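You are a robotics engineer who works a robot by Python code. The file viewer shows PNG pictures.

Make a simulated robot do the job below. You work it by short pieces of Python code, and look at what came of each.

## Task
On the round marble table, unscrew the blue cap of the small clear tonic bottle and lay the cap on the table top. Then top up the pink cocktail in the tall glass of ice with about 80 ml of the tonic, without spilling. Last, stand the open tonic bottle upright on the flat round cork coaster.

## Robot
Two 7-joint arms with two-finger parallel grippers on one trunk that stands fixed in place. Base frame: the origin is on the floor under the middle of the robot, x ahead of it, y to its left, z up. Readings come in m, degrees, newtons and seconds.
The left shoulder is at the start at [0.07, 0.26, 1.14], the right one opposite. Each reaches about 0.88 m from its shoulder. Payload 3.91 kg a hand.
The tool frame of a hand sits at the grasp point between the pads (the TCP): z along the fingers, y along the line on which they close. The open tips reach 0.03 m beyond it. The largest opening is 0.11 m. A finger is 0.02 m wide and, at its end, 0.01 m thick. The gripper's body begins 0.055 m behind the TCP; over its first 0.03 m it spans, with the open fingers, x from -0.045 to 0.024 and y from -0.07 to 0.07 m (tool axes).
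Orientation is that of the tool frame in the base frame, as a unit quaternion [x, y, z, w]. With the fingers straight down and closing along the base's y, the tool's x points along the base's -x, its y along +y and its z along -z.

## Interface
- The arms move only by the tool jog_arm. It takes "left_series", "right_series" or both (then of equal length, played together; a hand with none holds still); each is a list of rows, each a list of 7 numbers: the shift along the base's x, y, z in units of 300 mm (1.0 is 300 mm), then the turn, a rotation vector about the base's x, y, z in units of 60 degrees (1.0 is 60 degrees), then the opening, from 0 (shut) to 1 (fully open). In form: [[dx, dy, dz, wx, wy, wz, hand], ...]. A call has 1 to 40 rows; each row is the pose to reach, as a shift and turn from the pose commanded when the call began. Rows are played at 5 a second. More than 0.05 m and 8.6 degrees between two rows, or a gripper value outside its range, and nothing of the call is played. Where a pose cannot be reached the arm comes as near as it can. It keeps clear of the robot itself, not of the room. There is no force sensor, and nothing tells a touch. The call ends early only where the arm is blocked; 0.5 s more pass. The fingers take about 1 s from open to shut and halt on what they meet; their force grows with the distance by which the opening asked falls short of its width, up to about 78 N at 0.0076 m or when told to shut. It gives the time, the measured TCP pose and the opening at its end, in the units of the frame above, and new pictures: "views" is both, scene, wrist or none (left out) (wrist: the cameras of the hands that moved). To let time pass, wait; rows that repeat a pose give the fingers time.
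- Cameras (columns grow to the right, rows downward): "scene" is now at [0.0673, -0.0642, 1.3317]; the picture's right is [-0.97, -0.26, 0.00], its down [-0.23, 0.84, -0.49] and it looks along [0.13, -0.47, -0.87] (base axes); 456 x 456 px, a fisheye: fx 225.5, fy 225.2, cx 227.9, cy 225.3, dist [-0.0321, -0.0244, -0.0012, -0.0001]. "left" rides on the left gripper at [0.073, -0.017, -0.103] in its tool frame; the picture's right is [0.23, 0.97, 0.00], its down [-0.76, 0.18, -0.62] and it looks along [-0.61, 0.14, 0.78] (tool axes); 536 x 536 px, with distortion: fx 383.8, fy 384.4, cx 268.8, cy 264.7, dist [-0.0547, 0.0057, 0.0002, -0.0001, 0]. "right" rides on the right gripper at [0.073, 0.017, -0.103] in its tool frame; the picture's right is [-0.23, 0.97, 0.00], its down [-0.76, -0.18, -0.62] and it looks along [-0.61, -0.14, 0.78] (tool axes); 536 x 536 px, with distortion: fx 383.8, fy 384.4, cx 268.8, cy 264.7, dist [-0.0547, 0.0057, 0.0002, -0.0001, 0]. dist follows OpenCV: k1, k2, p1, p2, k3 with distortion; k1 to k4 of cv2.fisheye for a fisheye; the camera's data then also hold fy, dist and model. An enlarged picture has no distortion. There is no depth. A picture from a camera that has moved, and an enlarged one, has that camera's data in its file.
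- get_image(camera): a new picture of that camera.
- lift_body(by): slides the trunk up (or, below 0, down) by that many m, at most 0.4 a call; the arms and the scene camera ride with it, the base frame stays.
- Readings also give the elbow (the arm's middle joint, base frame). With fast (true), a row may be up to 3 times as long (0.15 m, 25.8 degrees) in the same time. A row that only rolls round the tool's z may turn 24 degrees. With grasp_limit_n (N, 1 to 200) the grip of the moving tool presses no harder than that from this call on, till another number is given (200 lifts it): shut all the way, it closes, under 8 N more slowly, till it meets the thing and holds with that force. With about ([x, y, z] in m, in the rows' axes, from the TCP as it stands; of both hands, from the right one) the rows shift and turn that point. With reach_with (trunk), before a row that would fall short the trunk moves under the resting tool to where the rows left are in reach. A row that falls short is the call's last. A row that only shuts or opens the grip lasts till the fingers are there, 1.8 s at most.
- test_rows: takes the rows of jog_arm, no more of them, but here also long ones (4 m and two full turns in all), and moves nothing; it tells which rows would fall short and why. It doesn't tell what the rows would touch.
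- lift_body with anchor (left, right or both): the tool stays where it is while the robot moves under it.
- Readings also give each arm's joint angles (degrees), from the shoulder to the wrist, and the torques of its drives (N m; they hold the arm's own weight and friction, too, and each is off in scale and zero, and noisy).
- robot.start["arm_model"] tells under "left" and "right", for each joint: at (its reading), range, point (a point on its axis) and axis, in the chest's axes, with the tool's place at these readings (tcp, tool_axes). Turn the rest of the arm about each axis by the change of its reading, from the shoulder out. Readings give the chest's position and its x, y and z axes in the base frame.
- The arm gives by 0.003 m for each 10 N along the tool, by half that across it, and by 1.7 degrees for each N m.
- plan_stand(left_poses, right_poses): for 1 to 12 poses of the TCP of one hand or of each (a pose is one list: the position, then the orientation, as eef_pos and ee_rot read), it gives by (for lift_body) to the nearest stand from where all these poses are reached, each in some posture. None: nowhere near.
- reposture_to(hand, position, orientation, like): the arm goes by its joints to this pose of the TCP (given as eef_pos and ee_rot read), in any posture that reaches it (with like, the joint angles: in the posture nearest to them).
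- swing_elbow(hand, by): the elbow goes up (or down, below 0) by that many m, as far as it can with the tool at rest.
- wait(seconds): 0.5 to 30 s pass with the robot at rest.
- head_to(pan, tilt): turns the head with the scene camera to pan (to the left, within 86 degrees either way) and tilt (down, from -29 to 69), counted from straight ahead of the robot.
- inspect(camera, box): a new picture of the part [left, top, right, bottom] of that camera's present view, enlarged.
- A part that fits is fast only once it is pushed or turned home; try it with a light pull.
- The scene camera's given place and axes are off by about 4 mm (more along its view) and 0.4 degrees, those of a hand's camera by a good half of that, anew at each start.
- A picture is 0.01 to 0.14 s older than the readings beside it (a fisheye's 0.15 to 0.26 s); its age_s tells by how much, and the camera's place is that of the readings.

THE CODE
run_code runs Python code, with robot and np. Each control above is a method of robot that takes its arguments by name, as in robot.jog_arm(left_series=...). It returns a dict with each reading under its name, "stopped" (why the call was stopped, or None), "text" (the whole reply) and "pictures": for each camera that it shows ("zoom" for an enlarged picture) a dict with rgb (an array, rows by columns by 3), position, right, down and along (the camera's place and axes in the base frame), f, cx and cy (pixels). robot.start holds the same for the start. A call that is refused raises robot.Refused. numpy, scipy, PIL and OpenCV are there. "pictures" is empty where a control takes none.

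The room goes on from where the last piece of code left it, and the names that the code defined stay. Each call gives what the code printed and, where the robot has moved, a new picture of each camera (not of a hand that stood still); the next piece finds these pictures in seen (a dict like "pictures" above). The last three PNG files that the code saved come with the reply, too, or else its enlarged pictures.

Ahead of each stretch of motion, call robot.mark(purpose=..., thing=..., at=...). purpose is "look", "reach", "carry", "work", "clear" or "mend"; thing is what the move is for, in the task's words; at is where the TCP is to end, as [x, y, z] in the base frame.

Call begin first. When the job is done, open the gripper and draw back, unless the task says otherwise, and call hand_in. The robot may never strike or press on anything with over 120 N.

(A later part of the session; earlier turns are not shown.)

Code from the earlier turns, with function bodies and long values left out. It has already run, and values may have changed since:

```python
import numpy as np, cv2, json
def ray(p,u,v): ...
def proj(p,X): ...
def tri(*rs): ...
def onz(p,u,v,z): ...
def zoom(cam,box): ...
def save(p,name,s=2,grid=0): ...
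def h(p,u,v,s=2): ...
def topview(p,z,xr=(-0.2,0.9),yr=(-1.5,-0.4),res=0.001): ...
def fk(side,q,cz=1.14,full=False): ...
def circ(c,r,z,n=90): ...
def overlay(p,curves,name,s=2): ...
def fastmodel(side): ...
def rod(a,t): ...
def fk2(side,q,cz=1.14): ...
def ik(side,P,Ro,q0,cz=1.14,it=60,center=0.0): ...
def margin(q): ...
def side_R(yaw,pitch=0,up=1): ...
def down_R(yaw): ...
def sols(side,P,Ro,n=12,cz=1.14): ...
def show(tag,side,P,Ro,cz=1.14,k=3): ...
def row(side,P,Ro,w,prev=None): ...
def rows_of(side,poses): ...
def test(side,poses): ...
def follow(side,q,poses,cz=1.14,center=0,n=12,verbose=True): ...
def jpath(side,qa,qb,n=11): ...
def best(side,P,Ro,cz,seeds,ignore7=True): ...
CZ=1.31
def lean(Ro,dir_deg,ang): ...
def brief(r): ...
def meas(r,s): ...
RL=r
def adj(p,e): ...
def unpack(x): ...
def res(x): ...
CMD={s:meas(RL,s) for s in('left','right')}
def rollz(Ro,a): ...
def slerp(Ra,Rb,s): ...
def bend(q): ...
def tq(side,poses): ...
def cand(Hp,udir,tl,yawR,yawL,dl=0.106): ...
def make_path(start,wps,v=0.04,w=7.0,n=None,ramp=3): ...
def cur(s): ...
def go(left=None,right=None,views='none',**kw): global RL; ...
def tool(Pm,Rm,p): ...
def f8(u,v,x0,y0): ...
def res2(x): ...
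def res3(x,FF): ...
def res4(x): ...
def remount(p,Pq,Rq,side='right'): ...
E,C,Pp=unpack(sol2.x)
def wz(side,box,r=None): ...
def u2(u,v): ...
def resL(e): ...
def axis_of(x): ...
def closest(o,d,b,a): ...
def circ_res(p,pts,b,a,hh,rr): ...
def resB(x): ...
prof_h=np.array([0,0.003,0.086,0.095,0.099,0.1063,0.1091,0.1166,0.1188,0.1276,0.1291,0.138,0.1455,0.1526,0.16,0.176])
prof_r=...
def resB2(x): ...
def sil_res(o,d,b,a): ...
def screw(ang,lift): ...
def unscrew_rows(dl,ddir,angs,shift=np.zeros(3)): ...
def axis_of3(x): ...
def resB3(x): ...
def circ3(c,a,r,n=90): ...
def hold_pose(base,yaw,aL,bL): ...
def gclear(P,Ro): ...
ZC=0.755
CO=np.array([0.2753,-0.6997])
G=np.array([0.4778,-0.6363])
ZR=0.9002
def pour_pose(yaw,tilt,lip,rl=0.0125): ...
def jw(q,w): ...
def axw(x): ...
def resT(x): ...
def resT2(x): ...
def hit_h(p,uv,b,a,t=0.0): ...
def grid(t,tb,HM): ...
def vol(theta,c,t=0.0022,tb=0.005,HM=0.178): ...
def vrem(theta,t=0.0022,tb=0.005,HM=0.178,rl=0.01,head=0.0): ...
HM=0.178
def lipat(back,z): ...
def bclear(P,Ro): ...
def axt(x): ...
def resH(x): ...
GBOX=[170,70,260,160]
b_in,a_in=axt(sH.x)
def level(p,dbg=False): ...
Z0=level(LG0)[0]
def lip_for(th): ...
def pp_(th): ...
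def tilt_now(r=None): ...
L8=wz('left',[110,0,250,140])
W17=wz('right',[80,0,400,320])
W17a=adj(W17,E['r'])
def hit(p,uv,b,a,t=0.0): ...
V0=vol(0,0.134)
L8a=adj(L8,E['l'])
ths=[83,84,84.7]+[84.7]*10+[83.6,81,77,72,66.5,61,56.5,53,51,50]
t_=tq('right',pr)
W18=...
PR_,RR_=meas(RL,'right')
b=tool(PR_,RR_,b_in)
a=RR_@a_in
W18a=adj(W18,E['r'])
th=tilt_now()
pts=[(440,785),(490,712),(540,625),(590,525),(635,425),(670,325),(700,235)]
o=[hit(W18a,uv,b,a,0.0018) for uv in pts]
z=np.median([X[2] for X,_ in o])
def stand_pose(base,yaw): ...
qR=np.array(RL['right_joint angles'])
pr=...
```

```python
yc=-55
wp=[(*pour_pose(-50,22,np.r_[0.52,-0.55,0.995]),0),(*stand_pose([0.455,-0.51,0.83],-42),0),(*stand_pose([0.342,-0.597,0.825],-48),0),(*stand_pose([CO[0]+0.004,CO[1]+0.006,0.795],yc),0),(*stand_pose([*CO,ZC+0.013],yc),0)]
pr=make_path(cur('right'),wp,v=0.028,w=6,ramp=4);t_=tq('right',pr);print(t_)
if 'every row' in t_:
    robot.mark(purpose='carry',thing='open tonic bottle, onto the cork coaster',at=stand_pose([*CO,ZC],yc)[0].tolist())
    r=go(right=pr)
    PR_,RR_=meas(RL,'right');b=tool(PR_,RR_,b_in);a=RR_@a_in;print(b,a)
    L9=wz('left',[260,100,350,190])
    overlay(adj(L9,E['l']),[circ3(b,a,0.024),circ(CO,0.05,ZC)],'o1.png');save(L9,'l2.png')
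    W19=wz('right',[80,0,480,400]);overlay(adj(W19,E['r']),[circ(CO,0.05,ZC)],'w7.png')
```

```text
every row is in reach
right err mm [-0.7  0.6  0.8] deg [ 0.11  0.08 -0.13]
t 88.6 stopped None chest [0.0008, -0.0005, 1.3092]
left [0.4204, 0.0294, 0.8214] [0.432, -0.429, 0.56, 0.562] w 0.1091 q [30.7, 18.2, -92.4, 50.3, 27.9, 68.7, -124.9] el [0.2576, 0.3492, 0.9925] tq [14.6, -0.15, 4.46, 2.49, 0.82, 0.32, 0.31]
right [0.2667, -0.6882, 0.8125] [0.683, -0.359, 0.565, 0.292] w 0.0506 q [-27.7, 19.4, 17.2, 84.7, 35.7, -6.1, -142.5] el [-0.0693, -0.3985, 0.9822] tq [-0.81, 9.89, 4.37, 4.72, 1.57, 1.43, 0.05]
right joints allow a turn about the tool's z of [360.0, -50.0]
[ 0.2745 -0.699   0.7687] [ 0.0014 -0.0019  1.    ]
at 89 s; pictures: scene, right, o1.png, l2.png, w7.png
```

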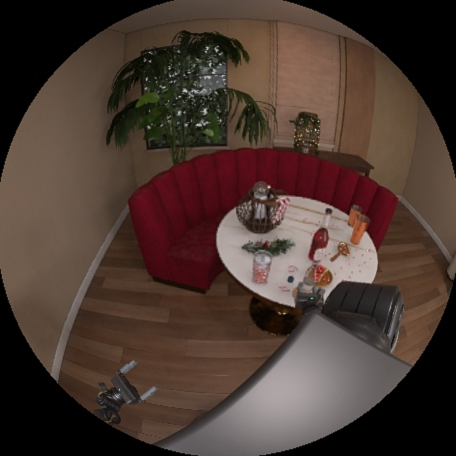

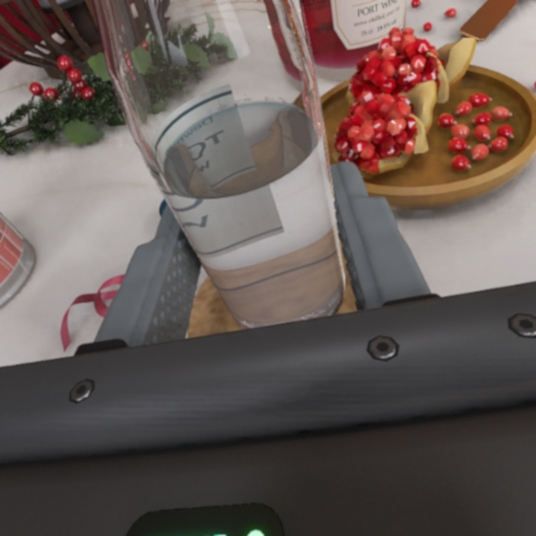

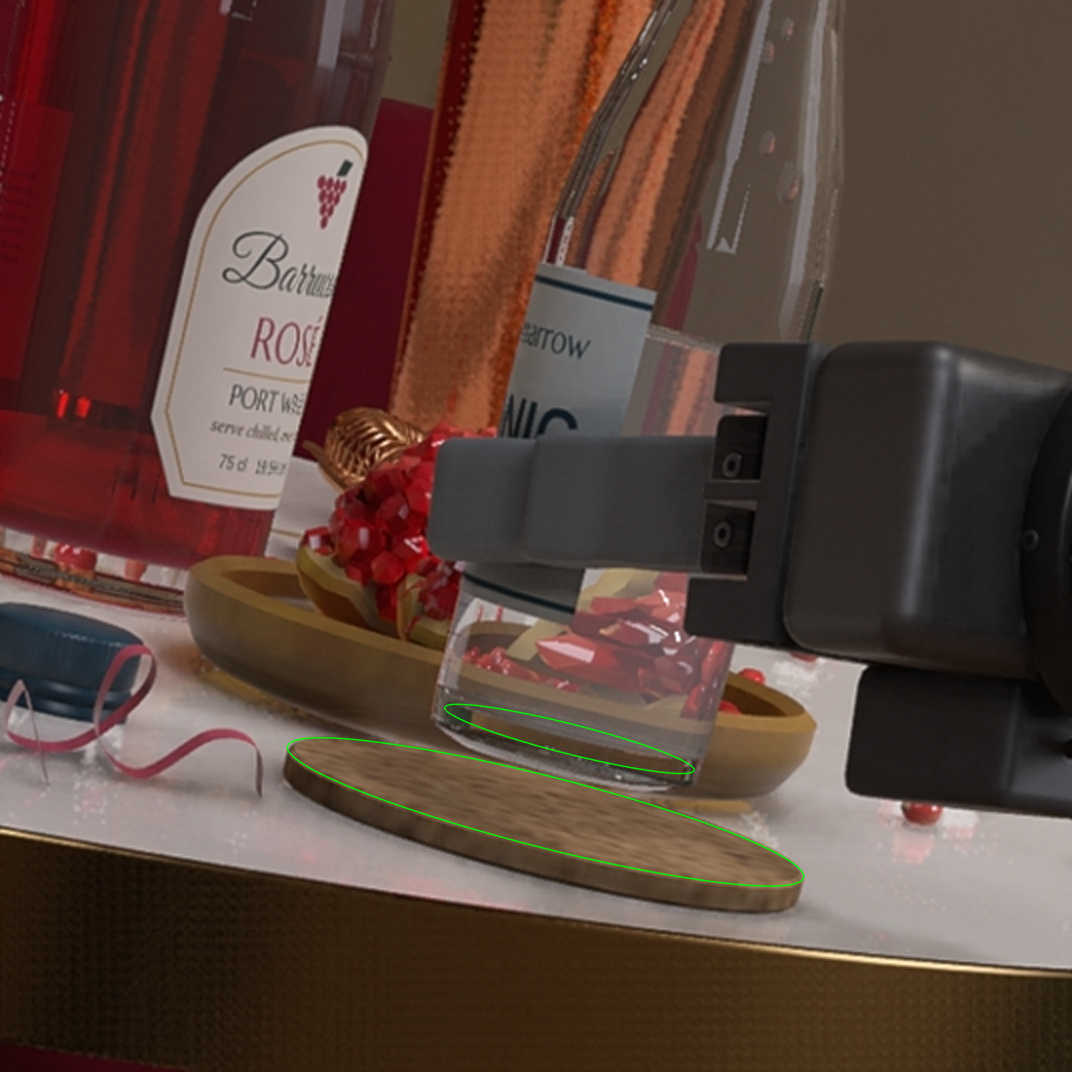

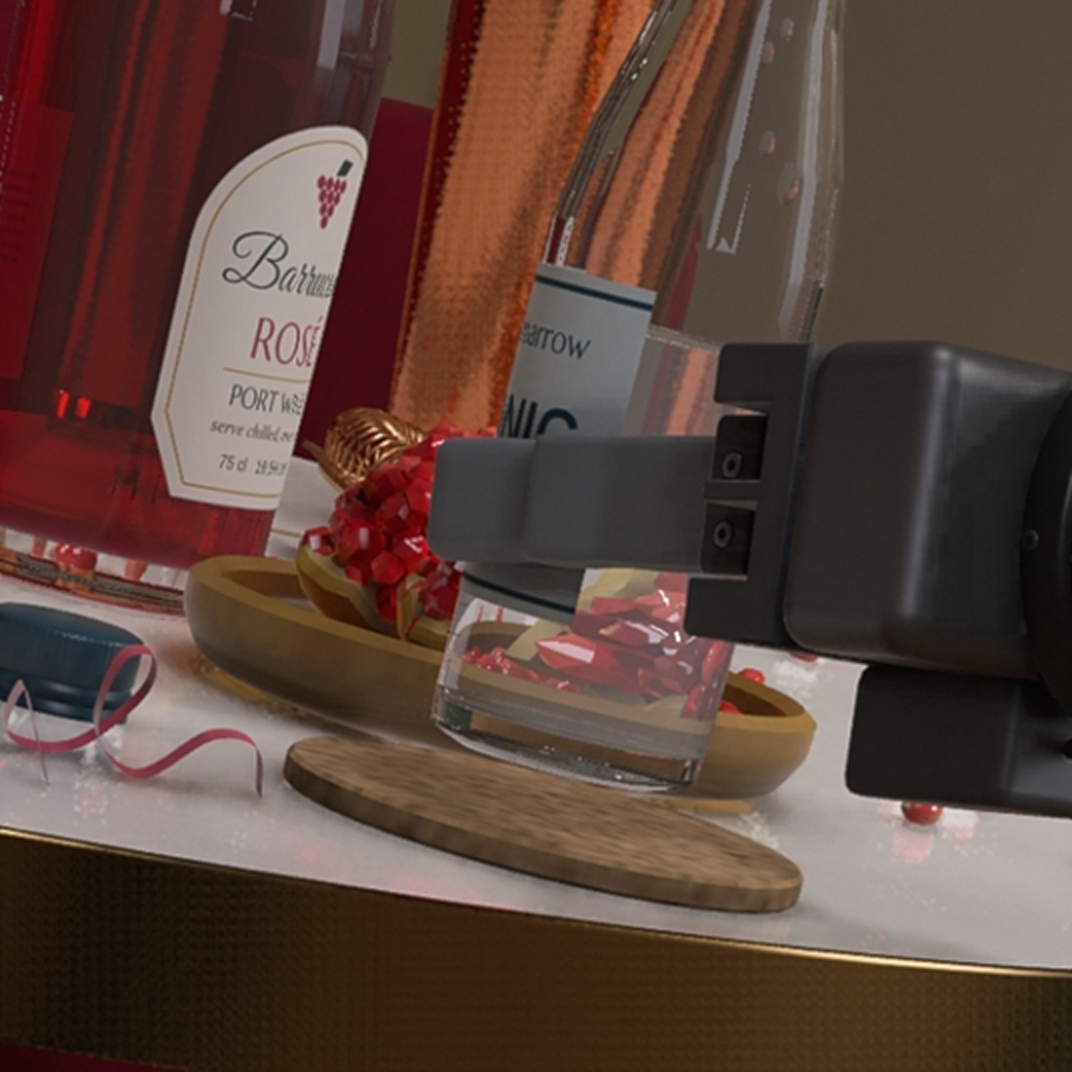

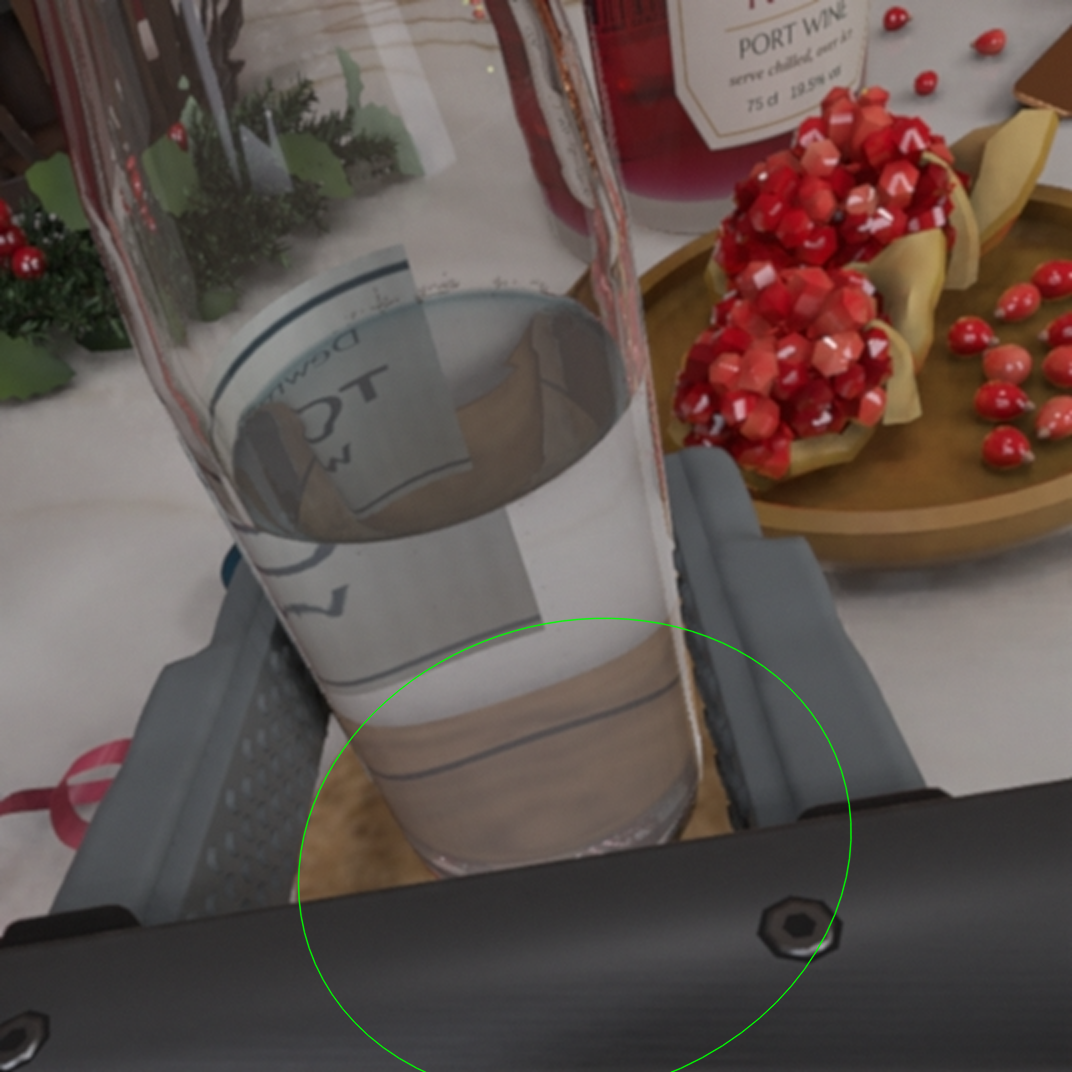

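```python
W19a=adj(W19,E['r']);o=[hit(W19a,uv,b,a,0.001)[1] for uv in[(300,533),(370,541),(450,526),(520,496),(590,450)]];print(np.round(o,4),'poured',V0-vol(0,np.median(o)))
Pc,Rc=CMD['right']
r=go(right=[(Pc-[0,0,d],Rc,0) for d in(0.004,0.008,0.0102,0.011,0.011)]+[(Pc-[0,0,0.011],Rc,0.085)])
L10=wz('left',[255,85,360,190]);save(L10,'l2.png')
```

```text
[0.076  0.075  0.0747 0.0747 0.0742] poured 77.09007209900781
right err mm [-2.1 -0.8 -0.1] deg [-0.15 -0.07 -0.09]
t 90.9 stopped None chest [0.0007, 0.0002, 1.3101]
left [0.4203, 0.0298, 0.8212] [0.432, -0.428, 0.56, 0.562] w 0.1091 q [30.7, 18.1, -92.3, 50.2, 27.9, 68.8, -124.9] el [0.2576, 0.3492, 0.9925] tq [15.15, 0.01, 4.52, 2.99, 0.84, 0.3, 0.33]
right [0.2653, -0.6896, 0.8006] [0.682, -0.358, 0.567, 0.293] w 0.0856 q [-26.5, 19.0, 16.8, 81.4, 35.9, -3.7, -141.7] el [-0.0635, -0.3927, 0.9774] tq [-0.75, 9.69, 3.24, 3.65, 1.14, 0.95, 0.17]
right joints allow a turn about the tool's z of [360.0, -60.0]
at 91 s; pictures: scene, right, l2.png
```

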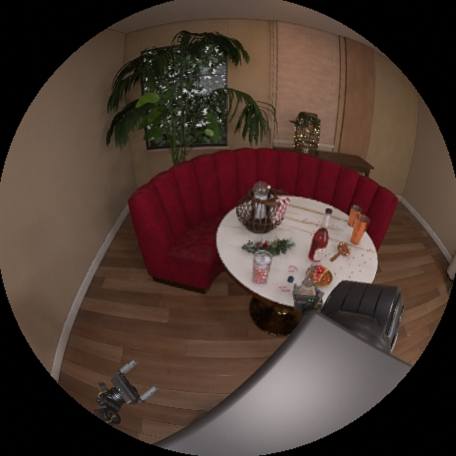

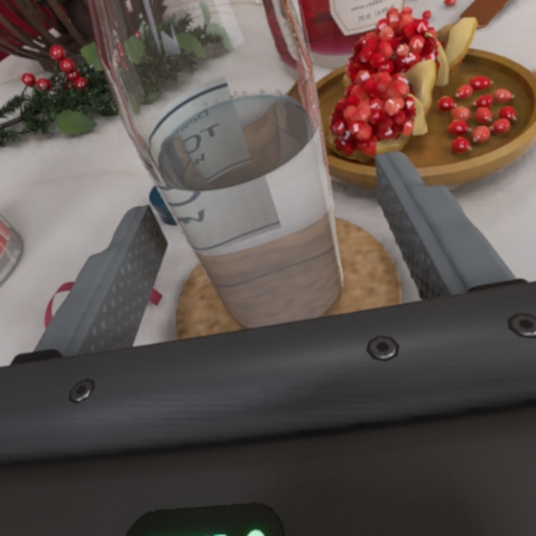

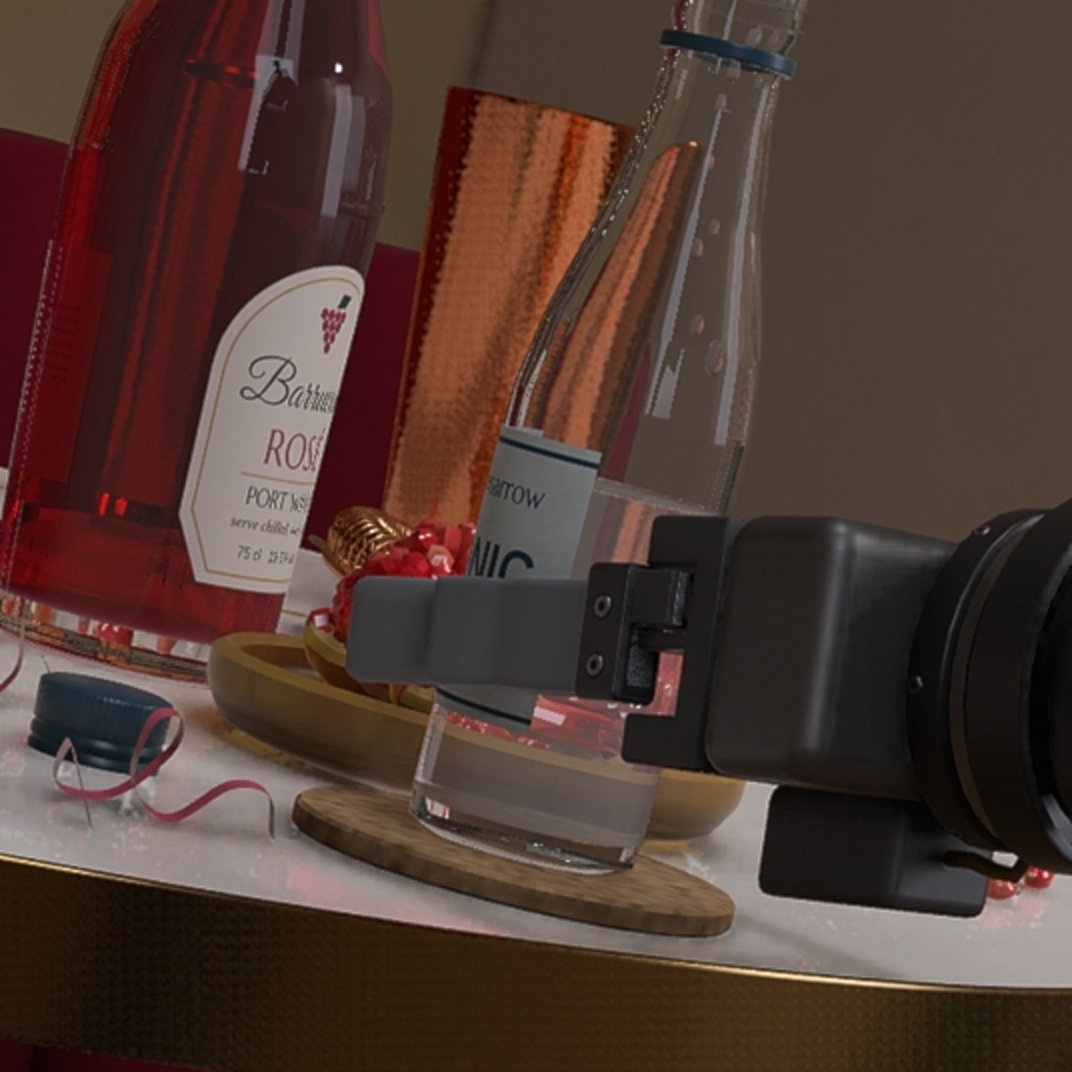

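```python
Pc,Rc=CMD['right'];Pe=Pc-Rc[:,2]*0.125+[0,0,0.02]
pr=make_path(cur('right'),[(Pc-Rc[:,2]*0.05+[0,0,0.004],Rc,0.09),(Pe,Rc,0.11)],v=0.028,ramp=2);t_=tq('right',pr);print(t_)
if 'every row' in t_:
    robot.mark(purpose='clear',thing='tonic bottle on the cork coaster',at=Pe.tolist())
    r=go(right=pr)
    save(zoom('scene',[225,215,335,325]),'a7.png')
    save(wz('left',[175,45,355,225]),'l2.png')
```

```text
every row is in reach
right err mm [ 0.5 -0.2 -0.4] deg [-0.26 -0.09 -0.2 ]
t 92.7 stopped None chest [0.0006, 0.0001, 1.3103]
left [0.4202, 0.0297, 0.8212] [0.432, -0.428, 0.56, 0.562] w 0.1091 q [30.7, 18.1, -92.3, 50.1, 27.8, 68.9, -124.9] el [0.2555, 0.3479, 0.9908] tq [15.25, 0.5, 4.63, 3.31, 0.8, 0.19, 0.25]
right [0.1974, -0.5886, 0.8439] [0.681, -0.358, 0.567, 0.294] w 0.1075 q [-40.8, 8.5, 13.8, 104.8, 42.8, -4.8, -151.5] el [-0.1537, -0.3217, 1.0064] tq [-4.5, 4.95, 2.63, 4.36, 1.0, 1.18, 0.03]
right joints allow a turn about the tool's z of [210.0, -20.0]
at 93 s; pictures: scene, right, a7.png, l2.png
```

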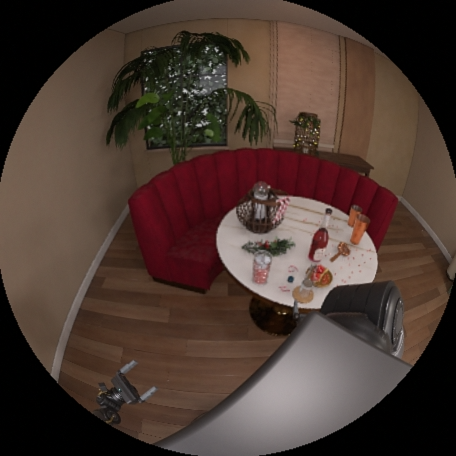

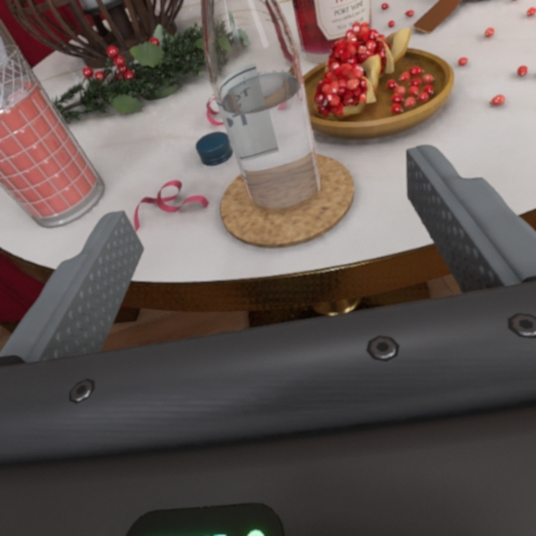

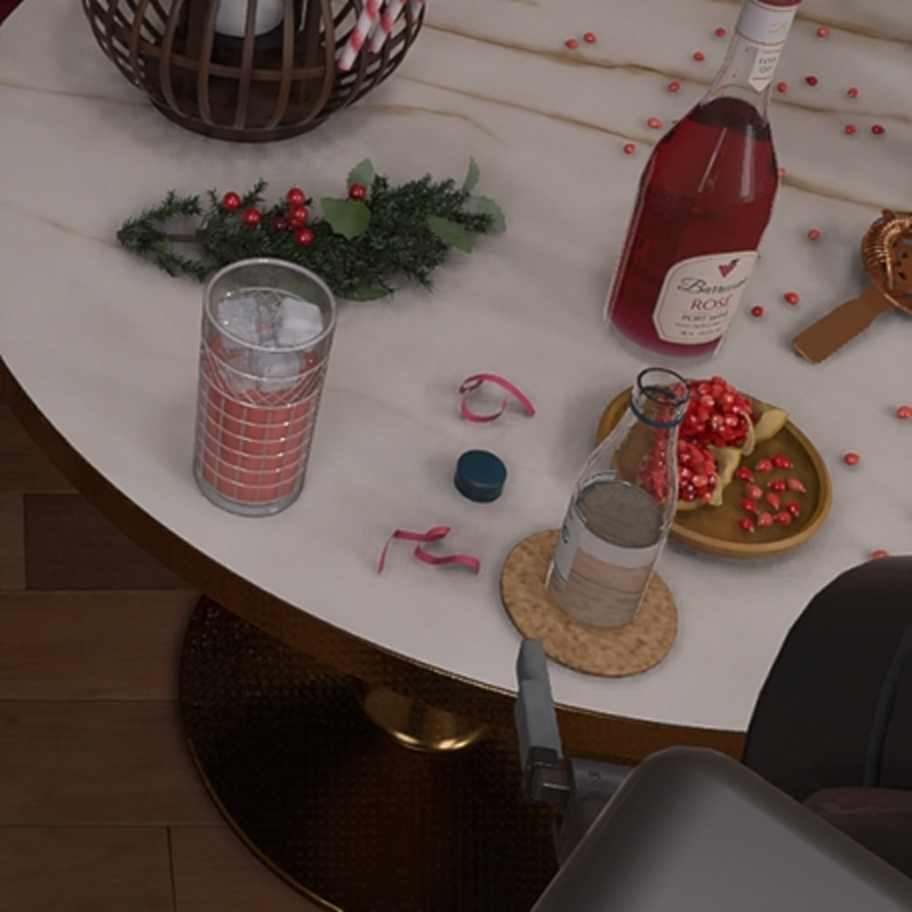

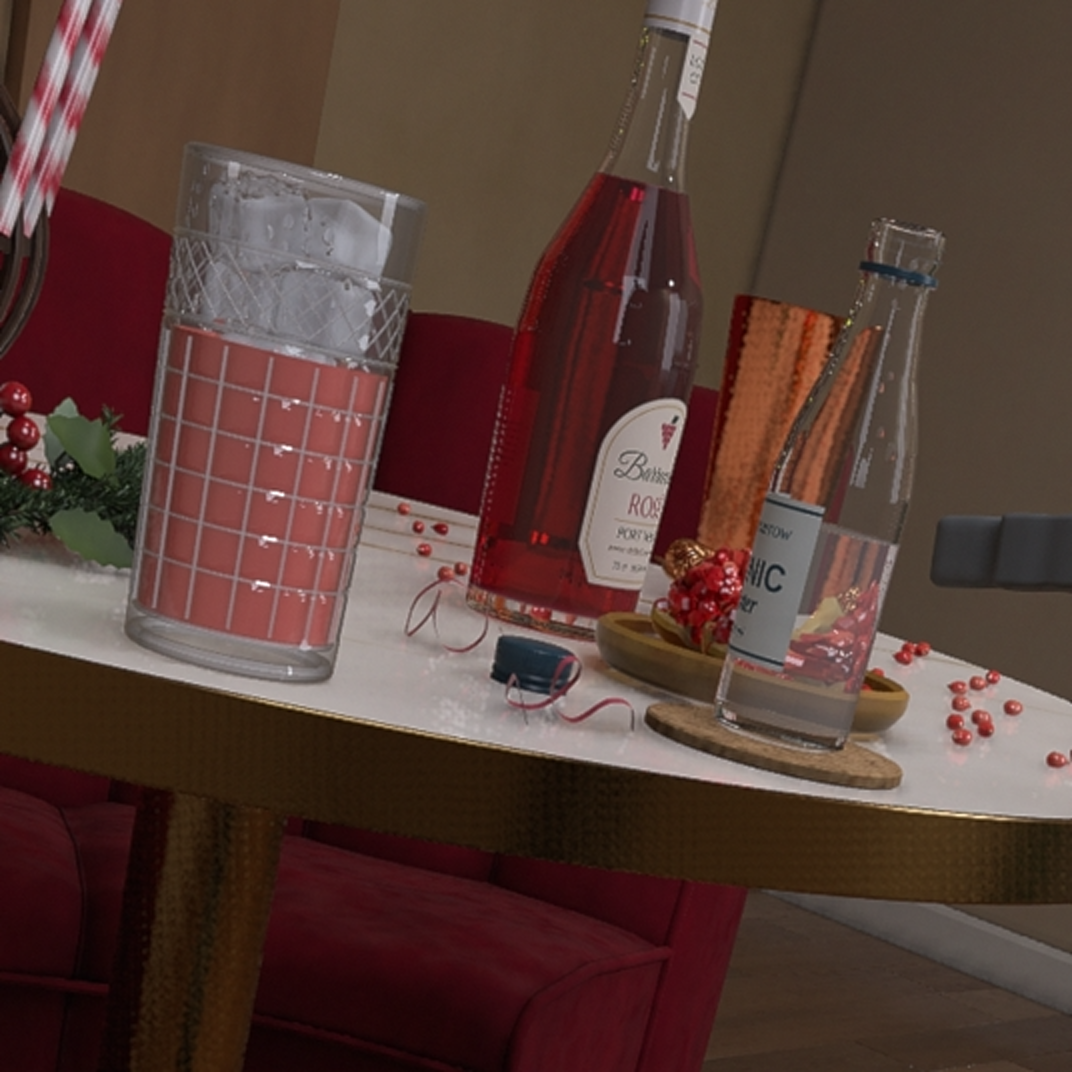

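Request:
hand_in()

```text
Handed in.
```

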